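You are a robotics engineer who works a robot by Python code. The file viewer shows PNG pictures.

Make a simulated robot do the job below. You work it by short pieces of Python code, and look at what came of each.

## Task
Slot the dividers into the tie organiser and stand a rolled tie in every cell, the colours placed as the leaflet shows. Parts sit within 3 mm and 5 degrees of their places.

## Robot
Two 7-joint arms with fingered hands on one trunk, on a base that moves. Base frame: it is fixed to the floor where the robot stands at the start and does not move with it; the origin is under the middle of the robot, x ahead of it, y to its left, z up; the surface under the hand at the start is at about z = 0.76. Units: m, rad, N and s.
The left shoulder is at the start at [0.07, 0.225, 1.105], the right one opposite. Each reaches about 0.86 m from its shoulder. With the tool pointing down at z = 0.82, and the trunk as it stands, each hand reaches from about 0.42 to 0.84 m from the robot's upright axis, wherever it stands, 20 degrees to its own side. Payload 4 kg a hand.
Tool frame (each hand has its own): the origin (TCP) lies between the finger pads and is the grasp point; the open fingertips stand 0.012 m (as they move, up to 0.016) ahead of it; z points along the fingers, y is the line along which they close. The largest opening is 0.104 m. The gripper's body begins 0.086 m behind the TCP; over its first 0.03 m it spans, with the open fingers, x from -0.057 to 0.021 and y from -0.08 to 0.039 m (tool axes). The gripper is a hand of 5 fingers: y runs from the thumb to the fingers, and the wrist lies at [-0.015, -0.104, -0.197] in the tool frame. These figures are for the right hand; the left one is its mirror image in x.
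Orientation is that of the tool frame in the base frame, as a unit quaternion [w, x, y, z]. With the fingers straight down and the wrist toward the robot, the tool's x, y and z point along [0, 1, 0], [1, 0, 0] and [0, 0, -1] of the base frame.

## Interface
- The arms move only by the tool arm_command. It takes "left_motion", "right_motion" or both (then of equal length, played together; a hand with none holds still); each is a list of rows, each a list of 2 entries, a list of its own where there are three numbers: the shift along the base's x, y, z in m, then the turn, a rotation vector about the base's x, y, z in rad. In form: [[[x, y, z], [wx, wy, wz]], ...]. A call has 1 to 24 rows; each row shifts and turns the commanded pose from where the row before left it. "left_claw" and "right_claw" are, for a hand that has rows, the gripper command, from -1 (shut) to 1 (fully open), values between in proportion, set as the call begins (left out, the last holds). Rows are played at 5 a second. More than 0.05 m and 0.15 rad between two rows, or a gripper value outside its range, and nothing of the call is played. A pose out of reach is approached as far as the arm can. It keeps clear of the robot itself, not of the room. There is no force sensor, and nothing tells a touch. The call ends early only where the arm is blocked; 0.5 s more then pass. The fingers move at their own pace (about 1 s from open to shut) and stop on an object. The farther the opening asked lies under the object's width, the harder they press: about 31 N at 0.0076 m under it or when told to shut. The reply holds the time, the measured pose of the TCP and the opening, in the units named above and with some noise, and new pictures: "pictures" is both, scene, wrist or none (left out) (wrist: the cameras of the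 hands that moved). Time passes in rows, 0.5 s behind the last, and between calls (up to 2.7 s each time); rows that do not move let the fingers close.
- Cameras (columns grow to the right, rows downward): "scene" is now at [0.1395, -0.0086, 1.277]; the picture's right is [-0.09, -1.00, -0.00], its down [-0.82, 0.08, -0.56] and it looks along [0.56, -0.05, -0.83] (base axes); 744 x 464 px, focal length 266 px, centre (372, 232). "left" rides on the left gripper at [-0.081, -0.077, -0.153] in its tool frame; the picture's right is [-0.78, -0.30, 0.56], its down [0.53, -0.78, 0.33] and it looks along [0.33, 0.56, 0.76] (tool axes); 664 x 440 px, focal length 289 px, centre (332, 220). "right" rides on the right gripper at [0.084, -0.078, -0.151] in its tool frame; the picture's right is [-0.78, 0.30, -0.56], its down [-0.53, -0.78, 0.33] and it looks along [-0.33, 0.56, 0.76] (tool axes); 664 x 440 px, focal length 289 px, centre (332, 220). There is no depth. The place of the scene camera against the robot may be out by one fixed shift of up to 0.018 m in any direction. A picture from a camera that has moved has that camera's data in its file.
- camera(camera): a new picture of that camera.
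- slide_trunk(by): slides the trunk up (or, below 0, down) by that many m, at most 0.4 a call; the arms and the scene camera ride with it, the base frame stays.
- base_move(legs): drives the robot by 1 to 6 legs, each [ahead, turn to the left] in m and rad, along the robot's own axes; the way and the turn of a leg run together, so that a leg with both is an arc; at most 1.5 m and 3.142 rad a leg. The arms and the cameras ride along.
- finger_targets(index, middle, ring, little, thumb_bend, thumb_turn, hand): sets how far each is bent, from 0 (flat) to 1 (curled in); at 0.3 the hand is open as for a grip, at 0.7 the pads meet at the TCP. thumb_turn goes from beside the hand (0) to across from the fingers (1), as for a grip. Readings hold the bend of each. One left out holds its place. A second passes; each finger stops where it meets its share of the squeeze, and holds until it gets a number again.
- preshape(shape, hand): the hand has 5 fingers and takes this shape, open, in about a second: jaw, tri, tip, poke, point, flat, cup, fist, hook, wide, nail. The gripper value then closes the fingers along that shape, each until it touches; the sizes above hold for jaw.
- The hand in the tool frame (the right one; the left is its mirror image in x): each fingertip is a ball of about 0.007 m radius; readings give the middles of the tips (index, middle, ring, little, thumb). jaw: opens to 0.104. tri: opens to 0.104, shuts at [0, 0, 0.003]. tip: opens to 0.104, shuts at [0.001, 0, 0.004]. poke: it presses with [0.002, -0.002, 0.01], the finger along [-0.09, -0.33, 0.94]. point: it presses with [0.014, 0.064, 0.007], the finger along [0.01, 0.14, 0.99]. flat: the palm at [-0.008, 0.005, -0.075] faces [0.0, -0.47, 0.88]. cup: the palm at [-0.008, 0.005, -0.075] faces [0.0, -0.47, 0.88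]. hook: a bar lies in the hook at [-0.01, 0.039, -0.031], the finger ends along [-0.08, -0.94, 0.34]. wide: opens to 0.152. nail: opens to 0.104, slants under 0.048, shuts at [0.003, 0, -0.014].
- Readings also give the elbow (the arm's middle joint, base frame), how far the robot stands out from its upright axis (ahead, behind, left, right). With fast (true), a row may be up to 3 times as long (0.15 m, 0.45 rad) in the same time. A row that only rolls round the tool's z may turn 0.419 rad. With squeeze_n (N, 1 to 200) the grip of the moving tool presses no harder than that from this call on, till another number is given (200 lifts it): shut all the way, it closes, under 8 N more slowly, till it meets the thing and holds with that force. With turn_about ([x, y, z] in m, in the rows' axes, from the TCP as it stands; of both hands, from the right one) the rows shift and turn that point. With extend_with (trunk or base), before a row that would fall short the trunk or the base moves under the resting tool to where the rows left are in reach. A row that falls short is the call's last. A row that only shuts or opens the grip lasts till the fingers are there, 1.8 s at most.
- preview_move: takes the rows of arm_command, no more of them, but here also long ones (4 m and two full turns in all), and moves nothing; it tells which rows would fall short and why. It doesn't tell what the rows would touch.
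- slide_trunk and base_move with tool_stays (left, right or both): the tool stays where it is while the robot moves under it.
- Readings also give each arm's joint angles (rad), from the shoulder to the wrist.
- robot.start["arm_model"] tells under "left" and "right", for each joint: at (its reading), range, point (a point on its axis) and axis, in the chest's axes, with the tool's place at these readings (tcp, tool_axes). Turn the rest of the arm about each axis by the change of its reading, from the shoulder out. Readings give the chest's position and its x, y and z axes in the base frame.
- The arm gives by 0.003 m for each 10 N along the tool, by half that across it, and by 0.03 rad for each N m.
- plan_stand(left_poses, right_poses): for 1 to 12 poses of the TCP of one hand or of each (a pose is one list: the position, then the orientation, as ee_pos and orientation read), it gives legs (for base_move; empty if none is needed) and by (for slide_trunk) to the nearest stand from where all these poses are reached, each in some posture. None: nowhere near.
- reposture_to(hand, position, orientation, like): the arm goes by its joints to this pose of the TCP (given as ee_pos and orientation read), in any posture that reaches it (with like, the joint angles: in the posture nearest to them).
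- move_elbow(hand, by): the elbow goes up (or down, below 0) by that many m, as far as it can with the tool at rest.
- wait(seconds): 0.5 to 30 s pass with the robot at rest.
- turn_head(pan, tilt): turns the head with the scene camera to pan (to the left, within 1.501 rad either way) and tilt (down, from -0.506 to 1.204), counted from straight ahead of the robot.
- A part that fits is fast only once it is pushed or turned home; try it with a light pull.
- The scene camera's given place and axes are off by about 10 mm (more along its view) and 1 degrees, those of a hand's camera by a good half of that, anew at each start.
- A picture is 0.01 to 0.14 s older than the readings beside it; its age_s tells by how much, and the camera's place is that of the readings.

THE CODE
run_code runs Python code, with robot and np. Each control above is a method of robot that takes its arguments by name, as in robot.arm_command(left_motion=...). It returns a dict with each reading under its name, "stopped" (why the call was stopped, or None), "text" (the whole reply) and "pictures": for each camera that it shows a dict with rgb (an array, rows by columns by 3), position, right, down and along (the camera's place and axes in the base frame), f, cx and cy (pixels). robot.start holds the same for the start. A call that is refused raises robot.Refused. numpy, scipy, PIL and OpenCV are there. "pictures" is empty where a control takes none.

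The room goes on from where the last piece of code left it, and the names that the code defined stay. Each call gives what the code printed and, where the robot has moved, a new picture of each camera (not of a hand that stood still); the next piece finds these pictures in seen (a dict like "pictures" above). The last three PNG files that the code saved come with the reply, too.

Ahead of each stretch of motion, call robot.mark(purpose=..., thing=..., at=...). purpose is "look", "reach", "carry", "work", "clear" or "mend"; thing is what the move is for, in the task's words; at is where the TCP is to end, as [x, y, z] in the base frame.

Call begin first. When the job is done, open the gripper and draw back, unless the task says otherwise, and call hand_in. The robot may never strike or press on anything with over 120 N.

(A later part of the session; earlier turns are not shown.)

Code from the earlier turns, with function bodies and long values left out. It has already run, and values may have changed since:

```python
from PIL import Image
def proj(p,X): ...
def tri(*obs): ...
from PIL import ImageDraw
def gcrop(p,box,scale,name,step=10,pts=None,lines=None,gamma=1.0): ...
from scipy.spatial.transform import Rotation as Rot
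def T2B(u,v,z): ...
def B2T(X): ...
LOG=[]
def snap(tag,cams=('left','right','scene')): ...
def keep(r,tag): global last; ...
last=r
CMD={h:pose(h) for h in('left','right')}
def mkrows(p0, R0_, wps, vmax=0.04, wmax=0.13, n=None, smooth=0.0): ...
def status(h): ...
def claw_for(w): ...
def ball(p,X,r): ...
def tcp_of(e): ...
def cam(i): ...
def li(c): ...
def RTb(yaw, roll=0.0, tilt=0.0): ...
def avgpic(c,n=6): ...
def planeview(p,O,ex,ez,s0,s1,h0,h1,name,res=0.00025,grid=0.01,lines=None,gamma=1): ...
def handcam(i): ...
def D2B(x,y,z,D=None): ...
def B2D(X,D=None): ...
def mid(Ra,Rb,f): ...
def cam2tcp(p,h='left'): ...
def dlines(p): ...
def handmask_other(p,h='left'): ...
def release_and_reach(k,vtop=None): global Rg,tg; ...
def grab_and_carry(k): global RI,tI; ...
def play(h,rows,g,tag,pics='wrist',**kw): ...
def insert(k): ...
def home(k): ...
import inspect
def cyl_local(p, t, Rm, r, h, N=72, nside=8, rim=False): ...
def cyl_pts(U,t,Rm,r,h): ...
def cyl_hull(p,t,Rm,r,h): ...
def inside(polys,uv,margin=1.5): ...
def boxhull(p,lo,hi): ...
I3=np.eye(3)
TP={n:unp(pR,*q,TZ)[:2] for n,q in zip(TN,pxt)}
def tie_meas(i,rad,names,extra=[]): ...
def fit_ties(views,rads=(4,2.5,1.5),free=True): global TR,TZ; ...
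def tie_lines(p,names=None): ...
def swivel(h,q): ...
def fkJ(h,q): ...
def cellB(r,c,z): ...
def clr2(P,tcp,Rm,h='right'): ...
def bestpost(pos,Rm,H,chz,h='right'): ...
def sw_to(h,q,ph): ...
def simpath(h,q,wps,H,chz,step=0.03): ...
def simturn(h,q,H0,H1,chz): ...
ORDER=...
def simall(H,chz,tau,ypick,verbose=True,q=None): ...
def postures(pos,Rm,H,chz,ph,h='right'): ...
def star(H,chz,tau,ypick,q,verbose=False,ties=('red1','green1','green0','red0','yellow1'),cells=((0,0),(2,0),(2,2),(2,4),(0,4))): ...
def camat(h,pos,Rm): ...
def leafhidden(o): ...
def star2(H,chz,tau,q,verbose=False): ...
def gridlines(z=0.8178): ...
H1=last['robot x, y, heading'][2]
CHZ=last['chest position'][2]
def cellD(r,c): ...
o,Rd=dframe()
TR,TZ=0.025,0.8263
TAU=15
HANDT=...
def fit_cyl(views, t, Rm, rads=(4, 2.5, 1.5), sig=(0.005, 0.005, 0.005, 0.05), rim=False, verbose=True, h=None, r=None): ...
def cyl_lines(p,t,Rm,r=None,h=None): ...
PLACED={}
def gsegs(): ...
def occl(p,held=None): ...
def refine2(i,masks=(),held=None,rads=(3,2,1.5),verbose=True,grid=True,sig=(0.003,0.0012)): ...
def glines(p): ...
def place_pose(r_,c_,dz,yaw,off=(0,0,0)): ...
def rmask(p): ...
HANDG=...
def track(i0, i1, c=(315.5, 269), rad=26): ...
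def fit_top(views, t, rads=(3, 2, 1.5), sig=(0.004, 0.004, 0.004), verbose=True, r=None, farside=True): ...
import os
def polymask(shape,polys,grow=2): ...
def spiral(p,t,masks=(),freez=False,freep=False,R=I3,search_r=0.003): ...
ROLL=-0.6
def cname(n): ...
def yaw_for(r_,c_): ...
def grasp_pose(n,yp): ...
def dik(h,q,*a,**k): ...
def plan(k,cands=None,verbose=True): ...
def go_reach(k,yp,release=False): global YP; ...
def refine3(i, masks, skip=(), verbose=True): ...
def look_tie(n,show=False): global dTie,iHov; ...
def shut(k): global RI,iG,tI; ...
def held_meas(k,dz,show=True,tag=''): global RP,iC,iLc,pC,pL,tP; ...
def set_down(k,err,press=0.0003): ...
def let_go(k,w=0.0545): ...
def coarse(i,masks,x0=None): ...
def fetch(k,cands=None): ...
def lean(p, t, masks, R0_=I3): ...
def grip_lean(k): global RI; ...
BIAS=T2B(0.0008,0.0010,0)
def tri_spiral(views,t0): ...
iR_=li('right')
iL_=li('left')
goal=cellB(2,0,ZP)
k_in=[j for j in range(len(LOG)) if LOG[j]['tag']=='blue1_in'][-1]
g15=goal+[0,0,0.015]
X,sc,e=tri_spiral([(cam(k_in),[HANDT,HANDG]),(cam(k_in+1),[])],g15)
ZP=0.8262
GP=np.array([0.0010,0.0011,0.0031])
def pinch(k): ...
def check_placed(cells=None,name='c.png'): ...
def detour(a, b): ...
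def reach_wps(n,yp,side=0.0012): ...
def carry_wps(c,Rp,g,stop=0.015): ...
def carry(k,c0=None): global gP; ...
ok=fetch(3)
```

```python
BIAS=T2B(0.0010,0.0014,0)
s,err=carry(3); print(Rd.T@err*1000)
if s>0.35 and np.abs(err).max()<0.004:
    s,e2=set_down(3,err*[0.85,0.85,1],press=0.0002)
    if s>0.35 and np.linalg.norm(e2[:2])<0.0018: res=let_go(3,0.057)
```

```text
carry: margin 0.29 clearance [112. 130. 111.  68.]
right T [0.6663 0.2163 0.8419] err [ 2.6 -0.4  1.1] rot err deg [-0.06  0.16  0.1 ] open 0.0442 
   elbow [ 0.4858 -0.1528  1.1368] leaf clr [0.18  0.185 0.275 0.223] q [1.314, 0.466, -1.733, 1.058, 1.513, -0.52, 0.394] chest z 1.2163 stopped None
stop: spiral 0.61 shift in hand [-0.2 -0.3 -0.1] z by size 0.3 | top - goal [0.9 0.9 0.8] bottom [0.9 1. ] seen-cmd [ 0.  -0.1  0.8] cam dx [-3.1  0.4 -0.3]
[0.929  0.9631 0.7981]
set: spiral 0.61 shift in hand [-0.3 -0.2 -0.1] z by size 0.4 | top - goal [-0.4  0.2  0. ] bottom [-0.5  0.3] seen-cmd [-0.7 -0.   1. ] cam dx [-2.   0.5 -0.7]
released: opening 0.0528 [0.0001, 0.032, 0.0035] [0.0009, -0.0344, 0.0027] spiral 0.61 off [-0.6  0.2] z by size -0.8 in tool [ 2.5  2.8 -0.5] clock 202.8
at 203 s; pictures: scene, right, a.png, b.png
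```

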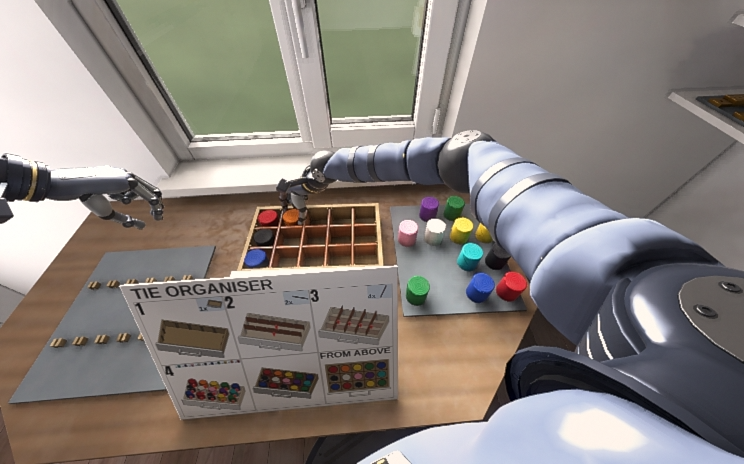

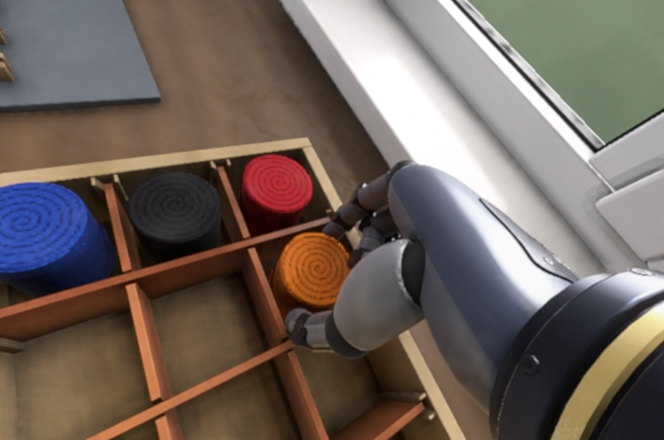

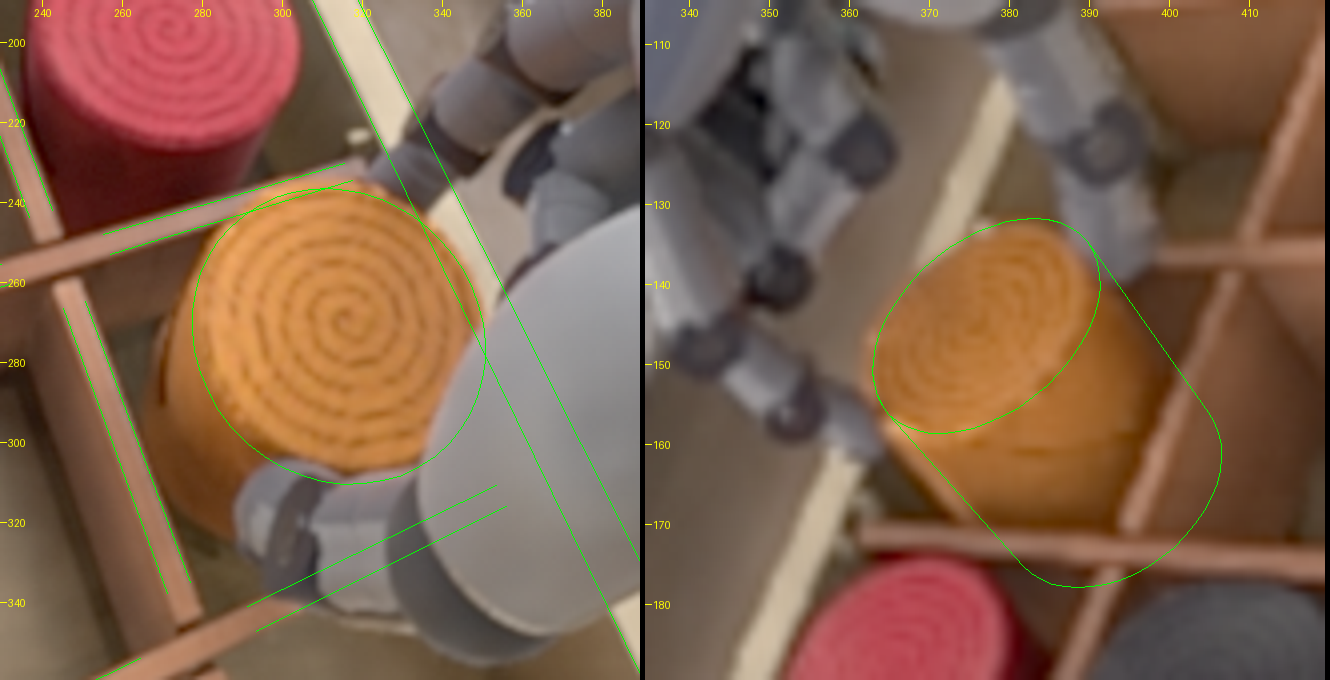

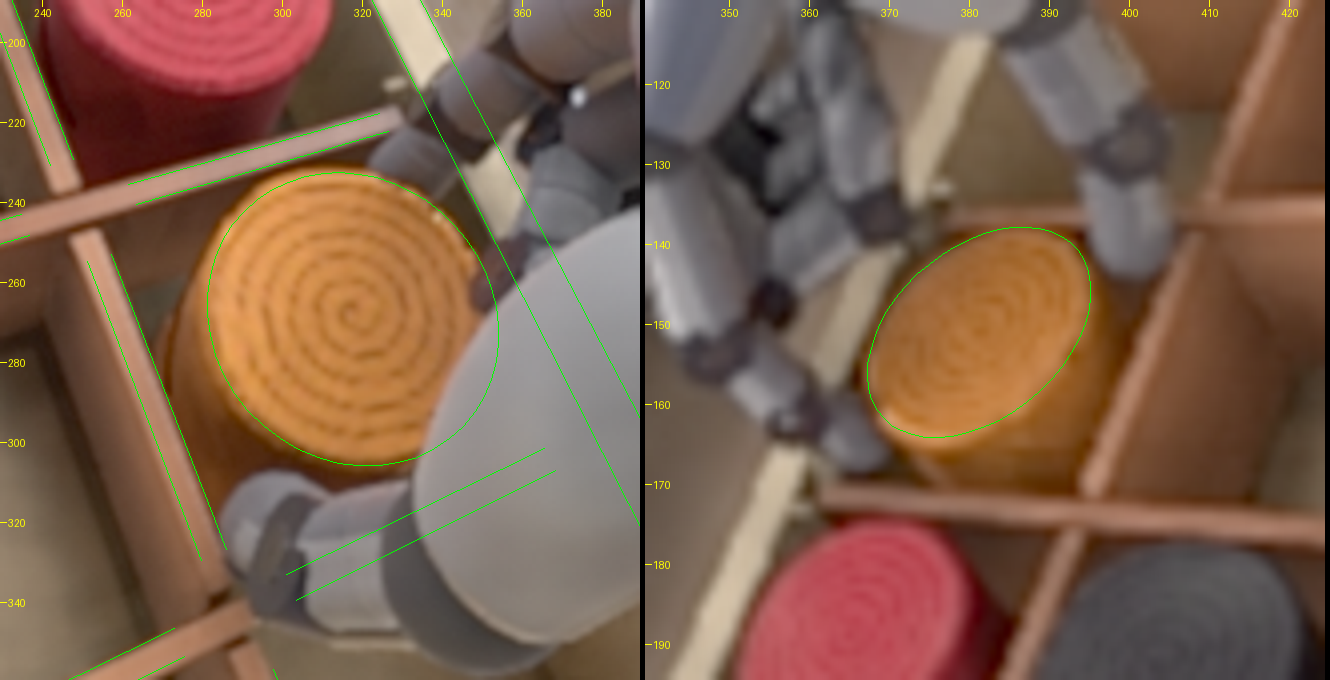

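```python
for _ in range(3):
    r=keep(robot.camera(camera='right'),'chk'); print(r['clock'],r['right_opening'],r['right_fingertips'][0],r['right_fingertips'][4],r['right_bend'])
for e in LOG[89:]:
    if e['cam']=='right': print(e['tag'],e['r']['clock'],e['r']['right_opening'],e['r']['right_fingertips'][0][1],e['r']['right_fingertips'][4][1],e['r']['right_bend'])
iRr=[j for j in range(len(LOG)) if LOG[j]['tag']=='orange_rel'][-1]; iLc_=li('left')
for cell,d0 in (((0,0),0),((1,0),0),((2,0),0.006)):
    g_=cellB(*cell,ZP); X,sc,e=tri_spiral([(cam(iRr),[HANDT,HANDG]),(cam(iLc_),[])],g_+Rd[:,1]*d0); print(cell,(Rd.T@(X-g_)*1000).round(1),sc,e)
    if cell==(2,0): Xb=X
```

```text
Traceback (most recent call last):
  File "code148", line 3, in <module>
    r=keep(robot.camera(camera='right'),'chk'); print(r['clock'],r['right_opening'],r['right_fingertips'][0],r['right_fingertips'][4],r['right_bend'])
                                                      ~^^^^^^^^^
KeyError: 'clock'
at 203 s; pictures: none, as the robot has not moved
```

```python
print(r.keys(), r['text'][:300])
for e in LOG[89:]:
    if e['cam']=='right': print(e['tag'],e['r']['clock'],e['r']['right_opening'],e['r']['right_fingertips'][0][1],e['r']['right_fingertips'][4][1],e['r']['right_bend'])
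iRr=[j for j in range(len(LOG)) if LOG[j]['tag']=='orange_rel'][-1]; iLc_=li('left')
for cell,d0 in (((0,0),0),((1,0),0),((2,0),0.006)):
    g_=cellB(*cell,ZP); X,sc,e=tri_spiral([(cam(iRr),[HANDT,HANDG]),(cam(iLc_),[])],g_+Rd[:,1]*d0); print(cell,(Rd.T@(X-g_)*1000).round(1),sc,e)
    if cell==(2,0): Xb=X
print(track(iRr,li('right'),c=(317,266)))
W=Image.new('RGB',(1300,720))
for j,ii in enumerate((iRr,li('right'))):
    gcrop(handcam(ii),(260,210,390,350),5,'t1.png',20,gamma=0.55); W.paste(Image.open('t1.png'),(j*650,0))
os.remove('t1.png'); W.save('a.png')
```

```text
dict_keys(['stopped', 'text', 'taken', 'pictures']) taken
T1hover 153.5 0.1038 0.0578 -0.0604 [0.3, 0.93, 0.95, 0.96, 0.3, 0.97]
T1down 154.8 0.0632 0.0376 -0.0386 [0.46, 0.93, 0.95, 0.96, 0.46, 1.0]
T1grip 157.0 0.0446 0.0291 -0.0322 [0.54, 0.96, 0.98, 0.99, 0.53, 1.0]
T1over 160.3 0.0437 0.0269 -0.0322 [0.54, 1.0, 1.0, 1.0, 0.52, 1.0]
T1in 161.9 0.0435 0.0269 -0.0338 [0.54, 1.0, 1.0, 1.0, 0.52, 1.0]
T1rel 163.8 0.0522 0.0315 -0.0354 [0.51, 1.0, 1.0, 1.0, 0.48, 1.0]
black0_hover 167.1 0.0551 0.034 -0.0345 [0.49, 0.93, 0.95, 0.96, 0.48, 1.0]
black0_down 168.1 0.0617 0.0383 -0.0386 [0.46, 0.93, 0.95, 0.96, 0.45, 1.0]
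black0_grip 169.6 0.0448 0.0284 -0.0332 [0.54, 0.97, 0.98, 0.99, 0.53, 1.0]
T2lift 170.5 0.0445 0.0284 -0.0332 [0.54, 1.0, 1.0, 1.0, 0.52, 1.0]
black0_in 174.4 0.0445 0.0284 -0.0333 [0.54, 1.0, 1.0, 1.0, 0.53, 1.0]
black0_set 175.2 0.0446 0.0284 -0.0333 [0.54, 1.0, 1.0, 1.0, 0.53, 1.0]
black0_rel 176.5 0.0519 0.0313 -0.0361 [0.51, 1.0, 1.0, 1.0, 0.5, 1.0]
blue1_hover 179.5 0.055 0.0341 -0.0351 [0.49, 0.93, 0.95, 0.96, 0.49, 1.0]
blue1_down 180.4 0.0606 0.0372 -0.0388 [0.46, 0.93, 0.95, 0.96, 0.47, 1.0]
blue1_grip 181.9 0.0449 0.0282 -0.0317 [0.53, 0.97, 0.99, 1.0, 0.53, 1.0]
blue1_in 185.6 0.0444 0.0282 -0.0317 [0.53, 1.0, 1.0, 1.0, 0.52, 1.0]
blue1_set 186.5 0.0444 0.0293 -0.0303 [0.53, 1.0, 1.0, 1.0, 0.53, 1.0]
blue1_rel 189.6 0.0515 0.0293 -0.0342 [0.53, 0.95, 0.97, 0.98, 0.46, 1.0]
orange_hover 193.1 0.0523 0.0339 -0.0344 [0.49, 0.93, 0.95, 0.96, 0.51, 1.0]
orange_down 194.1 0.061 0.038 -0.0393 [0.46, 0.93, 0.95, 0.96, 0.46, 1.0]
orange_grip 195.6 0.0443 0.0289 -0.0328 [0.53, 0.97, 0.99, 1.0, 0.52, 1.0]
orange_in 199.5 0.0442 0.0289 -0.0328 [0.53, 1.0, 1.0, 1.0, 0.52, 1.0]
orange_set 200.3 0.0442 0.0286 -0.0328 [0.53, 1.0, 1.0, 1.0, 0.52, 1.0]
orange_rel 202.8 0.0528 0.032 -0.0344 [0.5, 0.93, 0.95, 0.96, 0.49, 1.0]
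chk 202.8 0.0528 0.032 -0.0344 [0.5, 0.93, 0.95, 0.96, 0.49, 1.0]
(0, 0) [-1.1  1.3  0.7] [(np.float64(0.62), 2346), (np.float64(0.46), 448)] [0.05 0.05]
(1, 0) [-1.8 -0.1  0.6] [(np.float64(0.55), 3995), (np.float64(0.44), 623)] [0.12 0.12]
(2, 0) [-1.6  6.7  0.7] [(np.float64(0.6), 4977), (np.float64(0.6), 903)] [0.12 0.12]
(array([ 0.0033, -0.0039, -0.0003,  0.0001]), np.float32(0.99836606))
at 203 s; pictures: a.png
```

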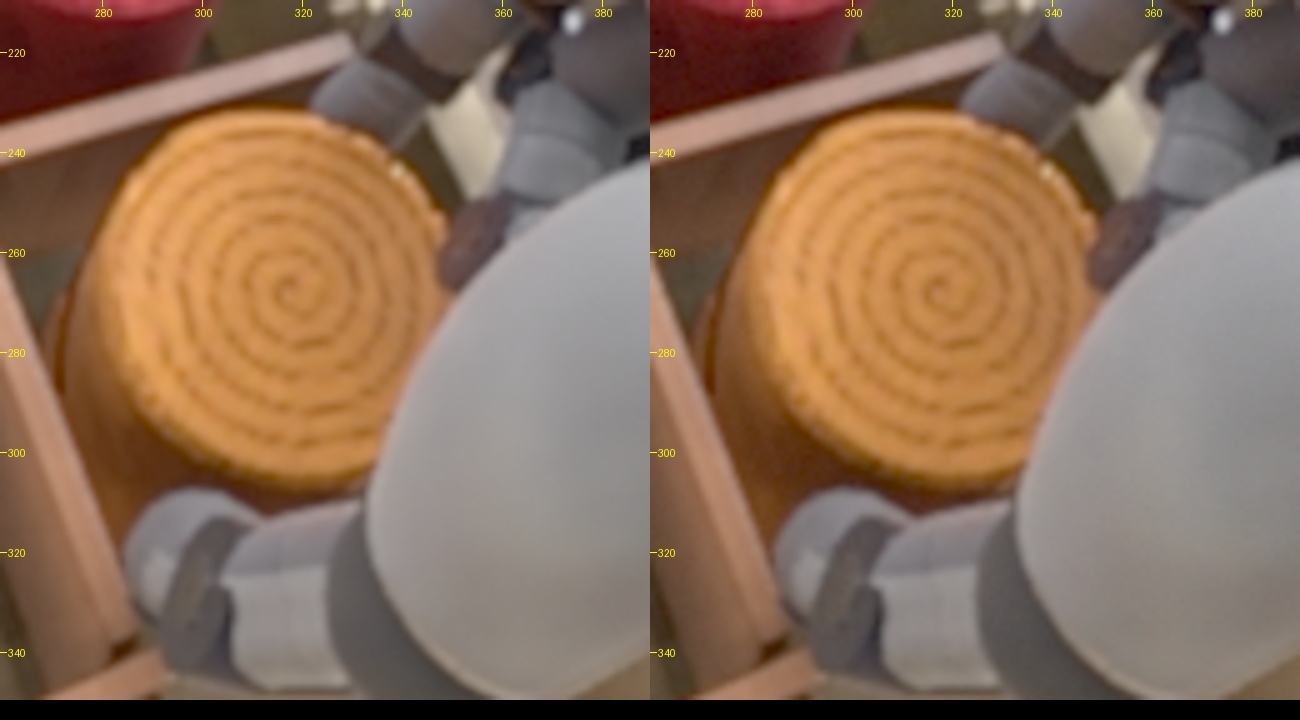

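```python
tags=['orange_grip','T1rel','black0_rel','blue1_hover','blue1_rel','orange_hover','orange_rel','orange_down']
W=Image.new('RGB',(1600,900))
for j,tg_ in enumerate(tags):
    ii=[k for k in range(len(LOG)) if LOG[k]['tag']==tg_][-1]
    for row,box in enumerate(((310,210,360,255),(275,295,325,340))):
        gcrop(handcam(ii),box,4,'t1.png',10,gamma=0.5,lines=[[(320,210),(320,255)],[(310,235),(360,235)]] if row==0 else [[(285,295),(285,340)],[(275,310),(325,310)]]); im=Image.open('t1.png').resize((400,360)) if False else Image.open('t1.png').copy()
        gcrop(handcam(ii),box,8,'t1.png',10,gamma=0.5,lines=[[(322,210),(322,255)],[(310,235),(360,235)]] if row==0 else [[(285,295),(285,340)],[(275,310),(325,310)]]); im=Image.open('t1.png').crop((0,70,400,290)) if row==0 else Image.open('t1.png').crop((0,30,400,250))
        ImageDraw.Draw(im).text((250,5),tg_,fill=(255,255,0)); W.paste(im,((j%4)*400,(j//4)*450+row*222))
os.remove('t1.png'); W.save('a.png')
```

```text
at 203 s; pictures: a.png
```

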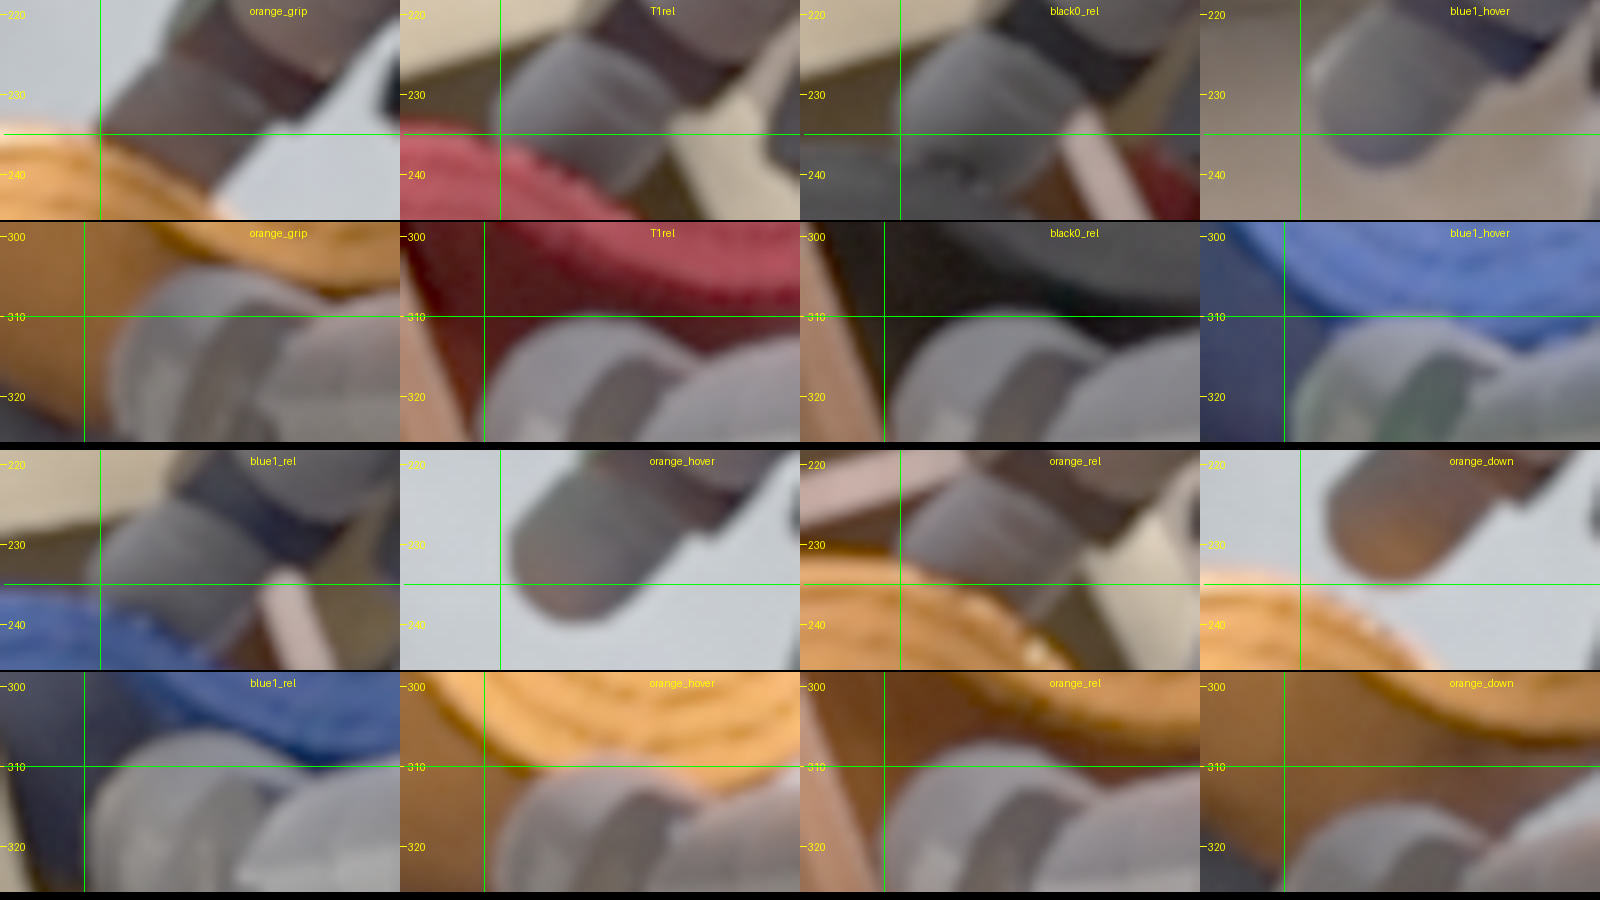

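```python
pR_=cam(iRr); pL_=cam(iLc_); goal=cellB(0,1,ZP); tT,RT_=cam2tcp(pR_,'right'); f=LOG[iRr]['r']['right_fingertips']
for nm,a,b,k in (('index',(330.3,234.5),(365.3,164),0),('thumb',(298.3,320.3),(400,138.5),4)):
    X,e=tri((pR_,*a),(pL_,*b)); print(nm,(Rd.T@(X-goal)*1000).round(1),np.round(e,4),'tool',(RT_.T@(X-tT)*1000).round(1),f[k])
tips=[tT+RT_@(np.array(f[k])+[0.0006,0.001,-0.0004]) for k in (0,4)]
gcrop(pL_,(350,118,412,178),11,'t1.png',10,gamma=0.6,lines=[ball(pL_,x,0.007) for x in tips]+cyl_lines(pL_,PLACED[(0,1)],I3,r=0.024)[1:])
gcrop(pR_,(270,205,370,345),4.7,'t2.png',10,gamma=0.6,lines=[ball(pR_,x,0.007) for x in tips]+cyl_lines(pR_,PLACED[(0,1)],I3,r=0.024)[1:])
W=Image.new('RGB',(1170,660)); W.paste(Image.open('t1.png'),(0,0)); W.paste(Image.open('t2.png'),(690,0)); W.save('a.png'); os.remove('t1.png'); os.remove('t2.png')
for tg_ in ('T1in','T1rel','black0_set','black0_rel','blue1_set','blue1_rel','orange_set','orange_rel'):
    ii=[k for k in range(len(LOG)) if LOG[k]['tag']==tg_][-1]; tT,RT_=cam2tcp(cam(ii),'right'); print(tg_,(B2D(tT)*1000).round(1),(B2D(tcp_of(LOG[ii])[0])*1000).round(1))
```

```text
index [23.5 21.8 -6.3] [0.0016 0.0016] tool [-0.9 35.1  5.3] [0.0001, 0.032, 0.0035]
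thumb [-25.2 -24.7  -1.9] [0.0005 0.0005] tool [  2.1 -32.3   1.2] [0.0009, -0.0344, 0.0027]
T1in [ 70.6 133.6 824.5] [ 71.6 133.4 825.5]
T1rel [ 68.9 134.7 825. ] [ 70.7 134.9 825.5]
black0_set [ -0.2 134.5 827. ] [  1.1 135.3 827.1]
black0_rel [ -1.2 134.  826.4] [  1.5 134.5 826.2]
blue1_set [-67.2 133.9 827.5] [-64.8 135.2 825.8]
blue1_rel [-66.9 133.6 827.7] [-64.2 135.1 826.1]
orange_set [ 68.4  65.3 825.9] [ 70.4  64.4 826.4]
orange_rel [ 67.1  64.6 825.1] [ 69.   64.1 825.5]
at 203 s; pictures: a.png
```

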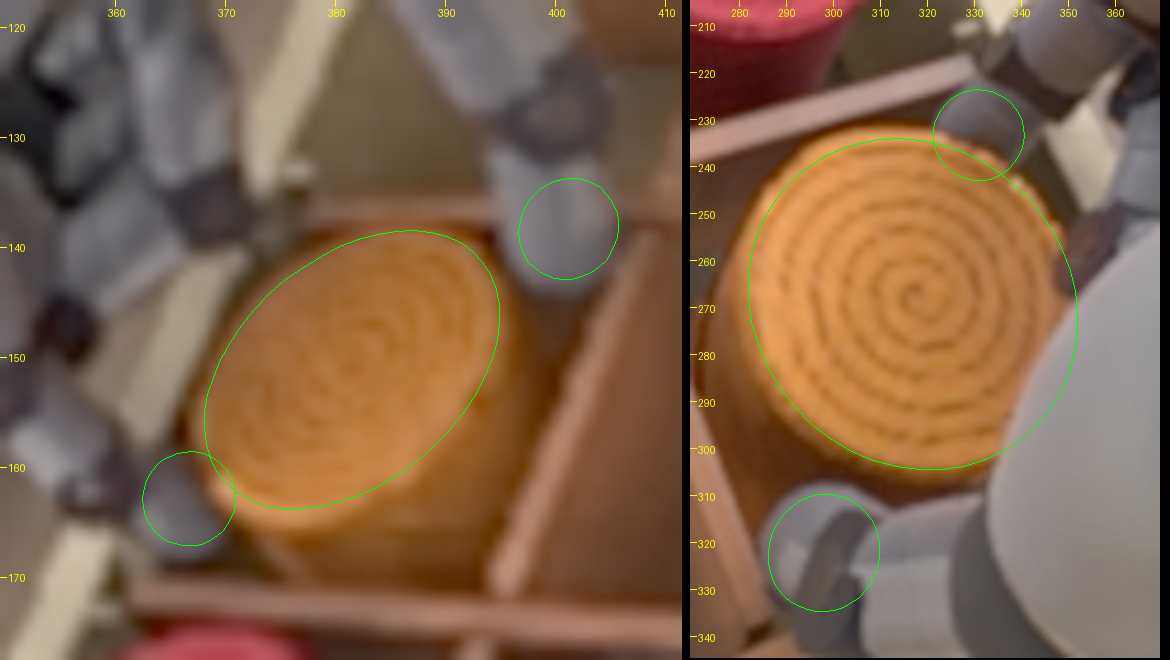

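```python
PLACED[(2,0)]=Xb.copy(); goal=cellB(2,0,Xb[2]); dirn=(Xb-goal)*[1,1,0]; dist=np.linalg.norm(dirn); dirn/=dist; print(dist*1000,B2T(dirn))
IT=np.array([0.0006,0.0362,0.0037]); Rn=RTb(84,ROLL,TAU); ZN=0.8302
def npose(rho_from_goal,z): return np.append((goal+dirn*rho_from_goal)[:2],z)-Rn@IT,Rn
c,Rc=CMD['right']; h_=npose(dist+0.0335,ZN+0.014)
wps=[(c+[0,0,0.012],Rc),(c+[0,0,0.035],Rc),(c+(h_[0]-c)*[0.2,0.2,0]+[0,0,0.05],mid(Rc,Rn,0.2)),(h_[0]-(h_[0]-c)*[0.1,0.1,0]+[0,0,0.03],Rn),(h_[0]+[0,0,0.015],Rn),h_]
q,w,m_,q4,cd,E=simpath('right',np.array(last['right_joint angles']),wps+[npose(dist+0.0335,ZN),npose(0.03,ZN)],H1,CHZ); print(q.round(2),(w*1000).round(),round(m_,2),round(q4,2))
rows=mkrows(c,Rc,wps[:1],n=1)+mkrows(*wps[0],wps[1:],vmax=0.035,wmax=0.12); print(len(rows))
t=robot.preview_move(right_motion=rows)['text']; print(t[:40])
if t.startswith('every') and w.min()>0.03 and m_>0.1:
    robot.mark(purpose='mend',thing='blue tie',at=npose(0.03,ZN)[0].tolist())
    play('right',rows,wps[-1],'nudge_hover'); print(last['right_fingertips'])
    i=avgpic('right',4); p=refine2(i,masks=[HANDT,HANDG]); tT,RT_=cam2tcp(p,'right'); print('seen-cmd',B2T(tT-CMD['right'][0])*1000,'reading-cmd',B2T(tcp_of(LOG[i])[0]-CMD['right'][0])*1000)
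    pL=check_placed(name='c.png'); tip=tT+RT_@IT; uv=proj(pL,tip)
    gcrop(pL,(int(uv[0])-40,int(uv[1])-50,int(uv[0])+60,int(uv[1])+40),9,'a.png',10,lines=[ball(pL,tip,0.007)]+cyl_lines(pL,Xb,I3,r=0.024)[1:],gamma=0.7)
```

```text
6.844125314762491 [-0.2217  0.9751  0.    ]
[ 1.21  0.32 -1.59  1.1   1.81 -0.73 -0.37] [ 73.  91. 151.  66.] 0.69 1.06
10
every row is in reach
right fingertips a
right T [0.5173 0.2913 0.8479] err [ 1.9 -0.   0.7] rot err deg [-0.1   0.05  0.18] open 0.0586 
   elbow [ 0.4696 -0.1056  1.1109] leaf clr [0.139 0.143 0.203 0.111] q [1.236, 0.304, -1.581, 1.094, 1.808, -0.754, -0.346] chest z 1.2176 stopped None
[[-0.0006, 0.0362, 0.0037], [-0.0089, -0.0038, -0.0484], [-0.025, -0.007, -0.0555], [-0.0355, -0.0079, -0.0617], [0.0003, -0.0358, 0.003]]
right cam shift [ 0.08 -2.05 -0.15] [-0.01  0.43  0.45] {1: (2, 0.2), 3: (74, 0.1), 5: (3, 0.09), 9: (5, 0.41), 20: (41, 0.24)}
seen-cmd [ 0.8022 -1.5119 -0.6742] reading-cmd [ 2.6105  0.2528 -0.2237]
left camera: {(0, 0): ([-0.5, 1.2], 0.43), (1, 0): ([0.0, 0.0], 0.0), (2, 0): ([-3.9, 2.8], 0.18), (0, 1): ([0.0, 0.0], 0.0)}
at 205 s; pictures: scene, right, c.png, a.png
```

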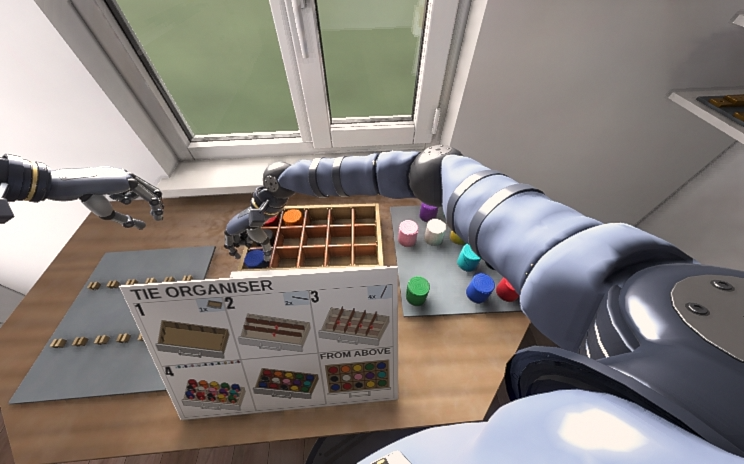

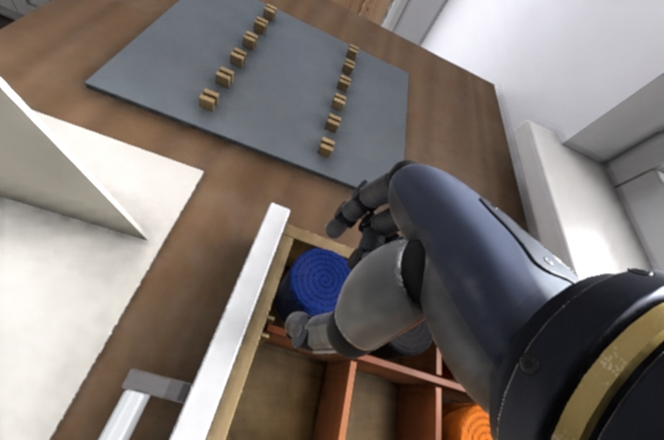

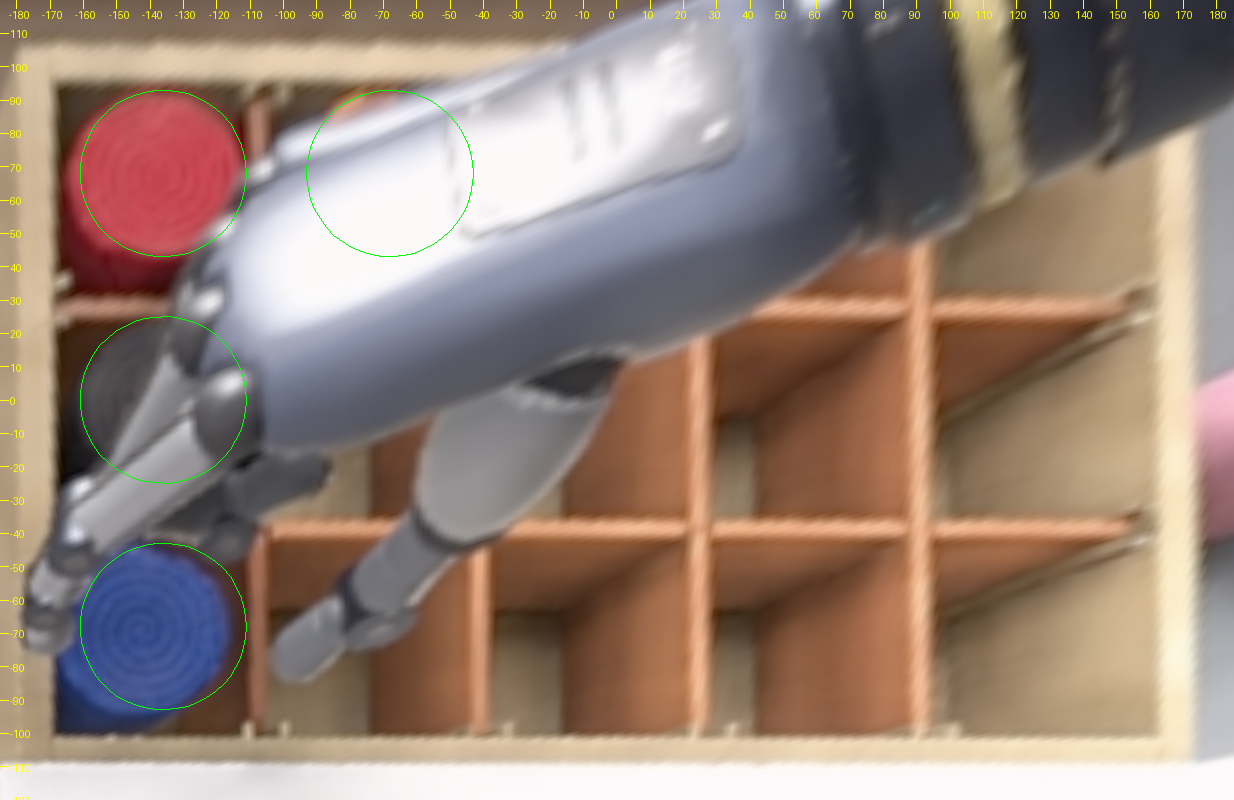

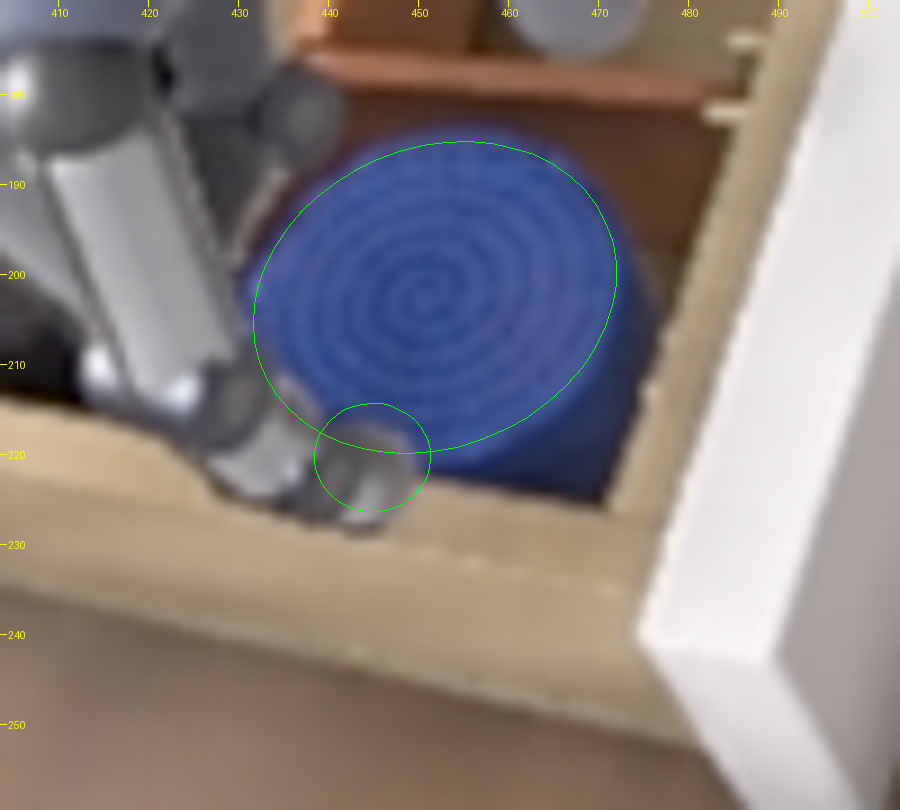

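```python
i=li('right'); p=cam(i); t,s,_,_=spiral(p,Xb,[HANDT,HANDG]); print('tie seen - known',B2T(t-Xb)*1000,s)
p=dict(p); p['position']=p['position']-(t-Xb)
X,e=tri((p,332.4,229.6),(pL,444.7,222.3)); want=np.append((goal+dirn*(dist+0.0335))[:2],ZN+0.014)
print('tip - wanted',Rd.T@(X-want)*1000,np.round(e,4),'model',Rd.T@(tip-(t-Xb)-want)*1000)
gcrop(p,(270,205,370,345),5,'a.png',10,gamma=0.6,pts=[(332.4,229.6)],lines=dlines(p)+glines(p))
```

```text
tie seen - known [ 0.0583 -0.159   0.    ] 0.6
tip - wanted [ 0.7865  0.2939 -2.5515] [0.0002 0.0002] model [ 0.3201 -1.3285 -0.7215]
at 205 s; pictures: a.png
```

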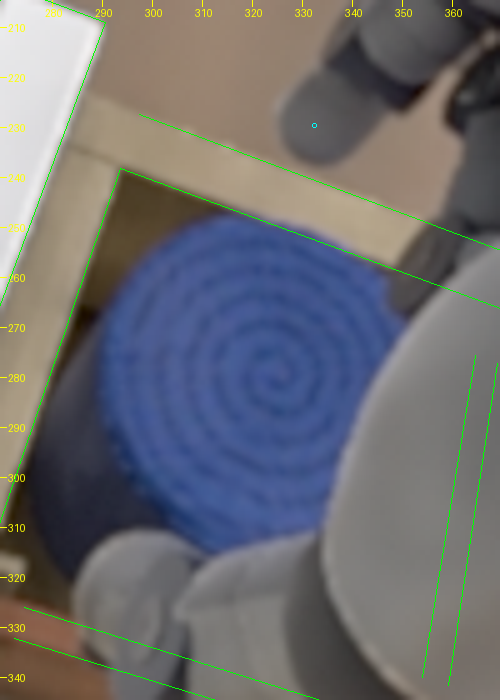

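```python
c,Rc=CMD['right']; d1=np.array([0,0,-0.0131])-Rd[:,0]*0.0003; d2=-dirn*0.0087
rows=[[(d1*w).tolist(),[0,0,0]] for w in (0.45,0.4,0.15)]+[[(d2*w).tolist(),[0,0,0]] for w in (0.25,0.3,0.25,0.2)]
play('right',rows,(c+d1+d2,Rc),'nudge')
def meas_cell(cell,guess,show=True):
    i=avgpic('right',4); _=snap('side',('left',)); j=avgpic('left',6); mL=rmask(cam(j)); pL=refine2(j,masks=mL,grid=False,verbose=False); g_=cellB(*cell,0.8266)
    t,s,_,kk=spiral(pL,guess,mL[:4],search_r=0.005); print('left camera',(Rd.T@(t-g_)*1000).round(1),s,kk); PLACED[cell]=t if s>0.35 else guess
    p=refine2(i,masks=[HANDT,HANDG],verbose=False); t2,s2,_,kk=spiral(p,guess,[HANDT,HANDG],search_r=0.005); print('right camera',(Rd.T@(t2-g_)*1000).round(1),s2,kk)
    if show:
        gcrop(p,(230,190,390,360),4,'t1.png',20,lines=cyl_lines(p,g_,I3)[1:]+glines(p)+dlines(p),gamma=0.6)
        uv=proj(pL,g_); gcrop(pL,(int(uv[0])-40,int(uv[1])-40,int(uv[0])+45,int(uv[1])+45),8,'t2.png',10,lines=cyl_lines(pL,g_,I3)[1:],gamma=0.6)
        W=Image.new('RGB',(1330,680)); W.paste(Image.open('t1.png'),(0,0)); W.paste(Image.open('t2.png'),(645,0)); W.save('b.png'); os.remove('t1.png'); os.remove('t2.png')
    return t,t2
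meas_cell((2,0),cellB(2,0,0.8266)+dirn*0.001)
```

```text
right T [0.5161 0.2853 0.8349] err [-1.   2.5  0.8] rot err deg [0.03 0.07 0.28] open 0.061 
   elbow [ 0.4695 -0.1104  1.1056] leaf clr [0.136 0.139 0.207 0.111] q [1.21, 0.318, -1.574, 1.098, 1.803, -0.744, -0.368] chest z 1.2166 stopped None
left camera [-0.1 -4.5  0. ] 0.43 862
right camera [-0.4 -4.1  0. ] 0.56 1773
at 208 s; pictures: scene, right, b.png
```

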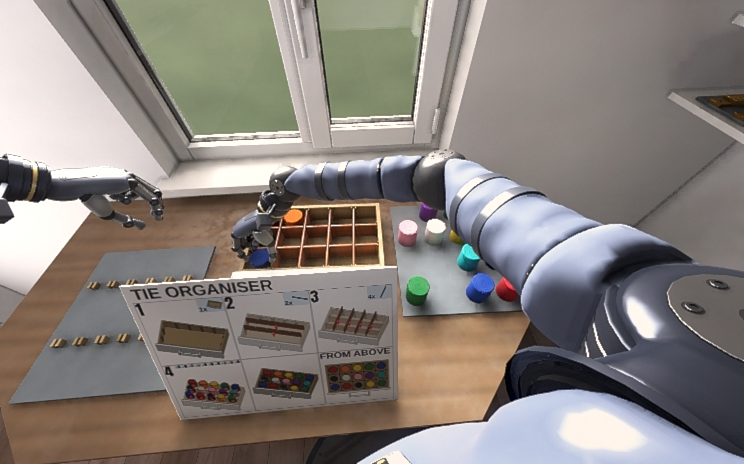

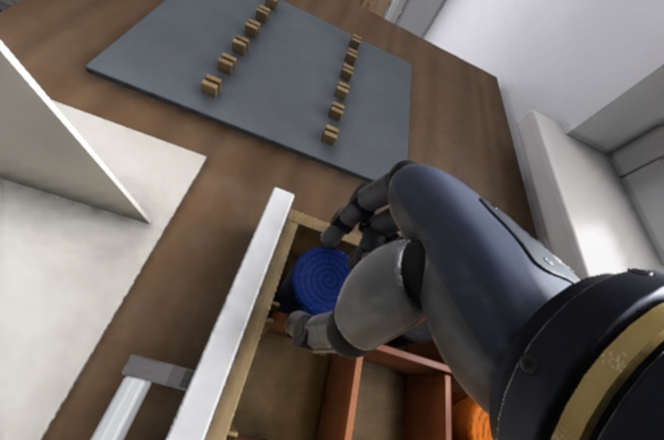

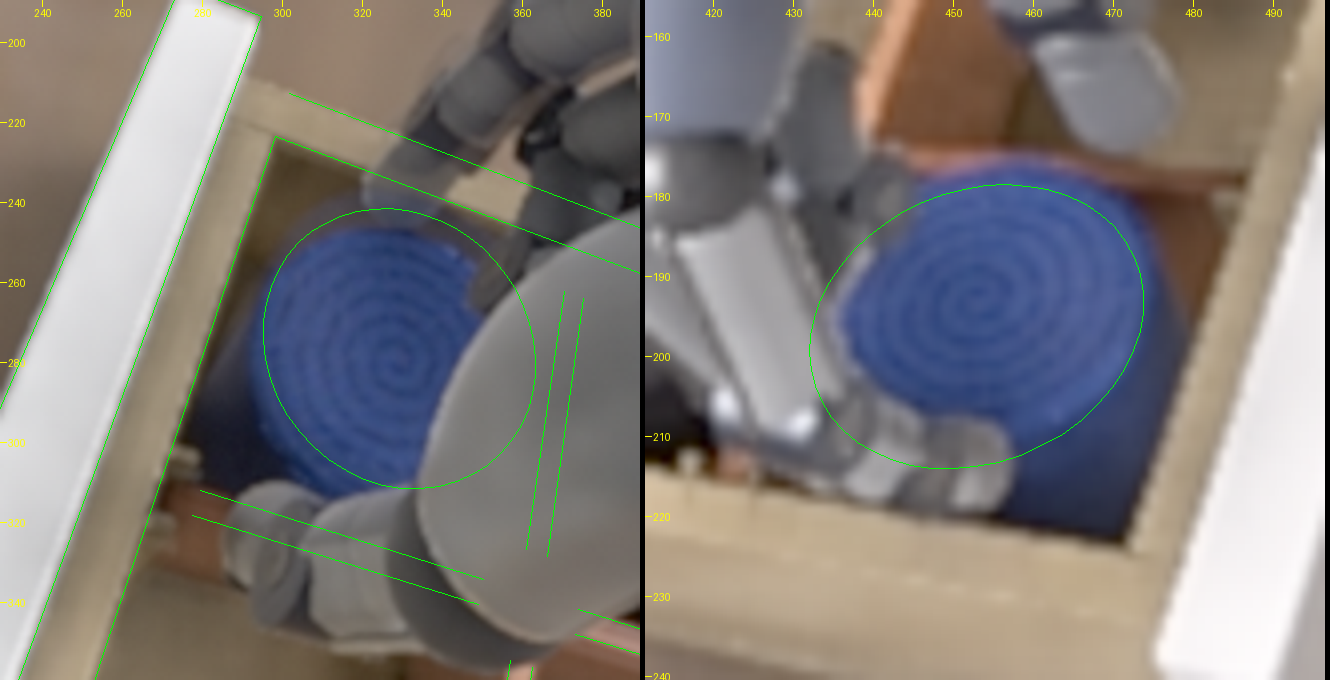

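```python
print(last['right_fingertips'],last['right_bend'],last['right_opening'])
i=li('right'); j=li('left'); p=cam(i); pL=cam(j); g_=cellB(2,0,0.8266); mL=rmask(pL)
X,sc,e=tri_spiral([(p,[HANDT,HANDG]),(pL,mL[:4])],g_-dirn*0.004); print(Rd.T@(X-g_)*1000,sc,e)
for tl in (0,3,6,9,12):
    Rt=Rot.from_rotvec(np.cross([0,0,1],-dirn)*np.radians(tl)).as_matrix()
    print(tl,spiral(p,X,[HANDT,HANDG],R=Rt)[1],spiral(pL,X,mL[:4],R=Rt)[1])
tT,RT_=cam2tcp(p,'right'); tips=[tT+RT_@(np.array(last['right_fingertips'][k])+[0.0006,0.001,-0.0004]) for k in (0,4)]; print([(Rd.T@(x-g_)*1000).round(1) for x in tips],'seen-cmd',B2T(tT-CMD['right'][0])*1000)
Rt=Rot.from_rotvec(np.cross([0,0,1],-dirn)*np.radians(10)).as_matrix()
gcrop(p,(255,195,385,355),5,'t1.png',20,lines=cyl_lines(p,X,I3)[:1]+[ball(p,x,0.007) for x in tips],gamma=0.5)
gcrop(pL,(415,160,495,235),10,'t2.png',10,lines=cyl_lines(pL,X,I3)[:1]+[ball(pL,x,0.007) for x in tips],gamma=0.5)
W=Image.new('RGB',(1460,800)); W.paste(Image.open('t1.png'),(0,0)); W.paste(Image.open('t2.png'),(655,0)); W.save('a.png'); os.remove('t1.png'); os.remove('t2.png')
```

```text
[[0.0016, 0.0383, 0.0046], [-0.0089, -0.0038, -0.0484], [-0.025, -0.007, -0.0555], [-0.0355, -0.0079, -0.0617], [0.0003, -0.0358, 0.003]] [0.45, 0.93, 0.95, 0.96, 0.47, 1.0] 0.061
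[-0.372  -4.239   0.4134] [(np.float64(0.56), 1775), (np.float64(0.44), 850)] [0.12 0.12]
0 0.55 0.44
3 0.54 0.45
6 0.51 0.41
9 0.47 0.35
12 0.43 0.25
[array([-9.4, 34.4,  5.4]), array([-14.2, -39.6,   5.8])] seen-cmd [-0.1121  0.3548  0.9026]
at 208 s; pictures: a.png
```

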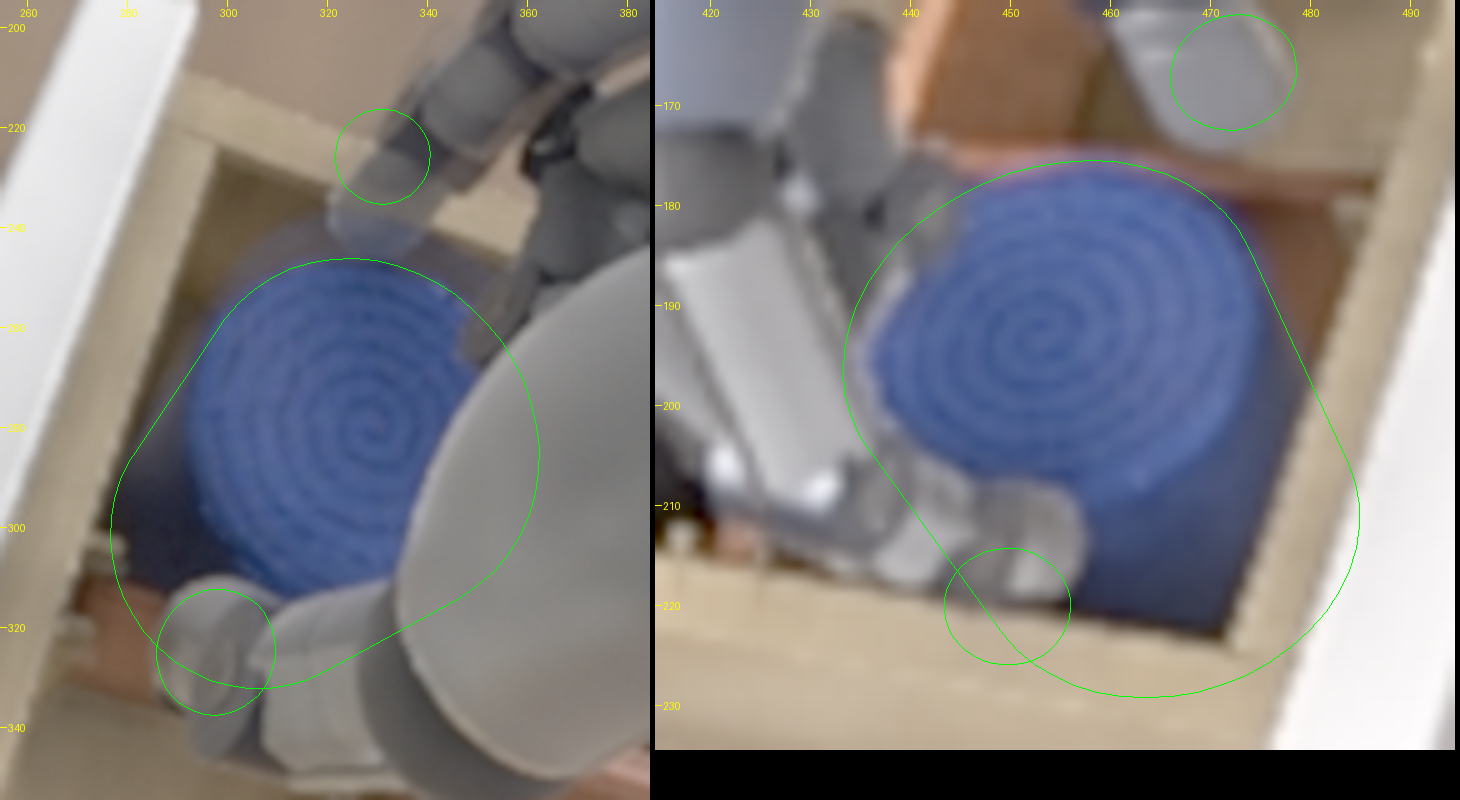

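```python
r=keep(robot.wait(seconds=0.5),'wait'); print(r['right_fingertips'],r['right_bend'],r['right_opening']); status('right')
_=snap('now',('right','left')); i=avgpic('right',4); j=avgpic('left',6); mL=rmask(cam(j)); pL=refine2(j,masks=mL,grid=False,verbose=False); p=refine2(i,masks=[HANDT,HANDG])
X,sc,e=tri_spiral([(p,[HANDT,HANDG]),(pL,mL[:4])],g_-dirn*0.004); print(Rd.T@(X-g_)*1000,sc,e); PLACED[(2,0)]=X
tT,RT_=cam2tcp(p,'right'); tips=[tT+RT_@(np.array(last['right_fingertips'][k])+[0.0006,0.001,-0.0004]) for k in (0,4)]; print([(Rd.T@(x-g_)*1000).round(1) for x in tips],'seen-cmd',B2T(tT-CMD['right'][0])*1000)
gcrop(p,(255,195,385,355),5,'t1.png',20,lines=cyl_lines(p,X,I3)[:1]+[ball(p,x,0.007) for x in tips],gamma=0.5)
gcrop(pL,(415,160,495,235),10,'t2.png',10,lines=cyl_lines(pL,X,I3)[:1]+[ball(pL,x,0.007) for x in tips],gamma=0.5)
W=Image.new('RGB',(1460,800)); W.paste(Image.open('t1.png'),(0,0)); W.paste(Image.open('t2.png'),(655,0)); W.save('a.png'); os.remove('t1.png'); os.remove('t2.png')
```

```text
[[0.0001, 0.0332, 0.0041], [-0.0089, -0.0038, -0.0484], [-0.025, -0.007, -0.0555], [-0.0355, -0.0079, -0.0617], [0.0003, -0.0358, 0.003]] [0.5, 0.93, 0.95, 0.96, 0.49, 1.0] 0.0538
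right T [0.5177 0.2811 0.8352] err [ 0.6 -1.7  1.1] rot err deg [-0.11  0.05  0.07] open 0.0538 
   elbow [ 0.4706 -0.1113  1.1054] leaf clr [0.138 0.139 0.206 0.112] q [1.211, 0.323, -1.576, 1.105, 1.798, -0.742, -0.361] chest z 1.2178 stopped None
right cam shift [-0.96  1.46 -0.17] [0.09 0.12 0.12] {1: (3, 0.45), 20: (36, 0.17), 5: (5, 0.12), 9: (5, 0.33)}
[-0.0811 -4.1692  0.0785] [(np.float64(0.6), 1732), (np.float64(0.48), 823)] [0.03 0.03]
[array([-8.5, 28.9,  5.4]), array([-14.6, -39.9,   5.7])] seen-cmd [-0.4169  0.0584  0.8648]
at 208 s; pictures: scene, a.png
```

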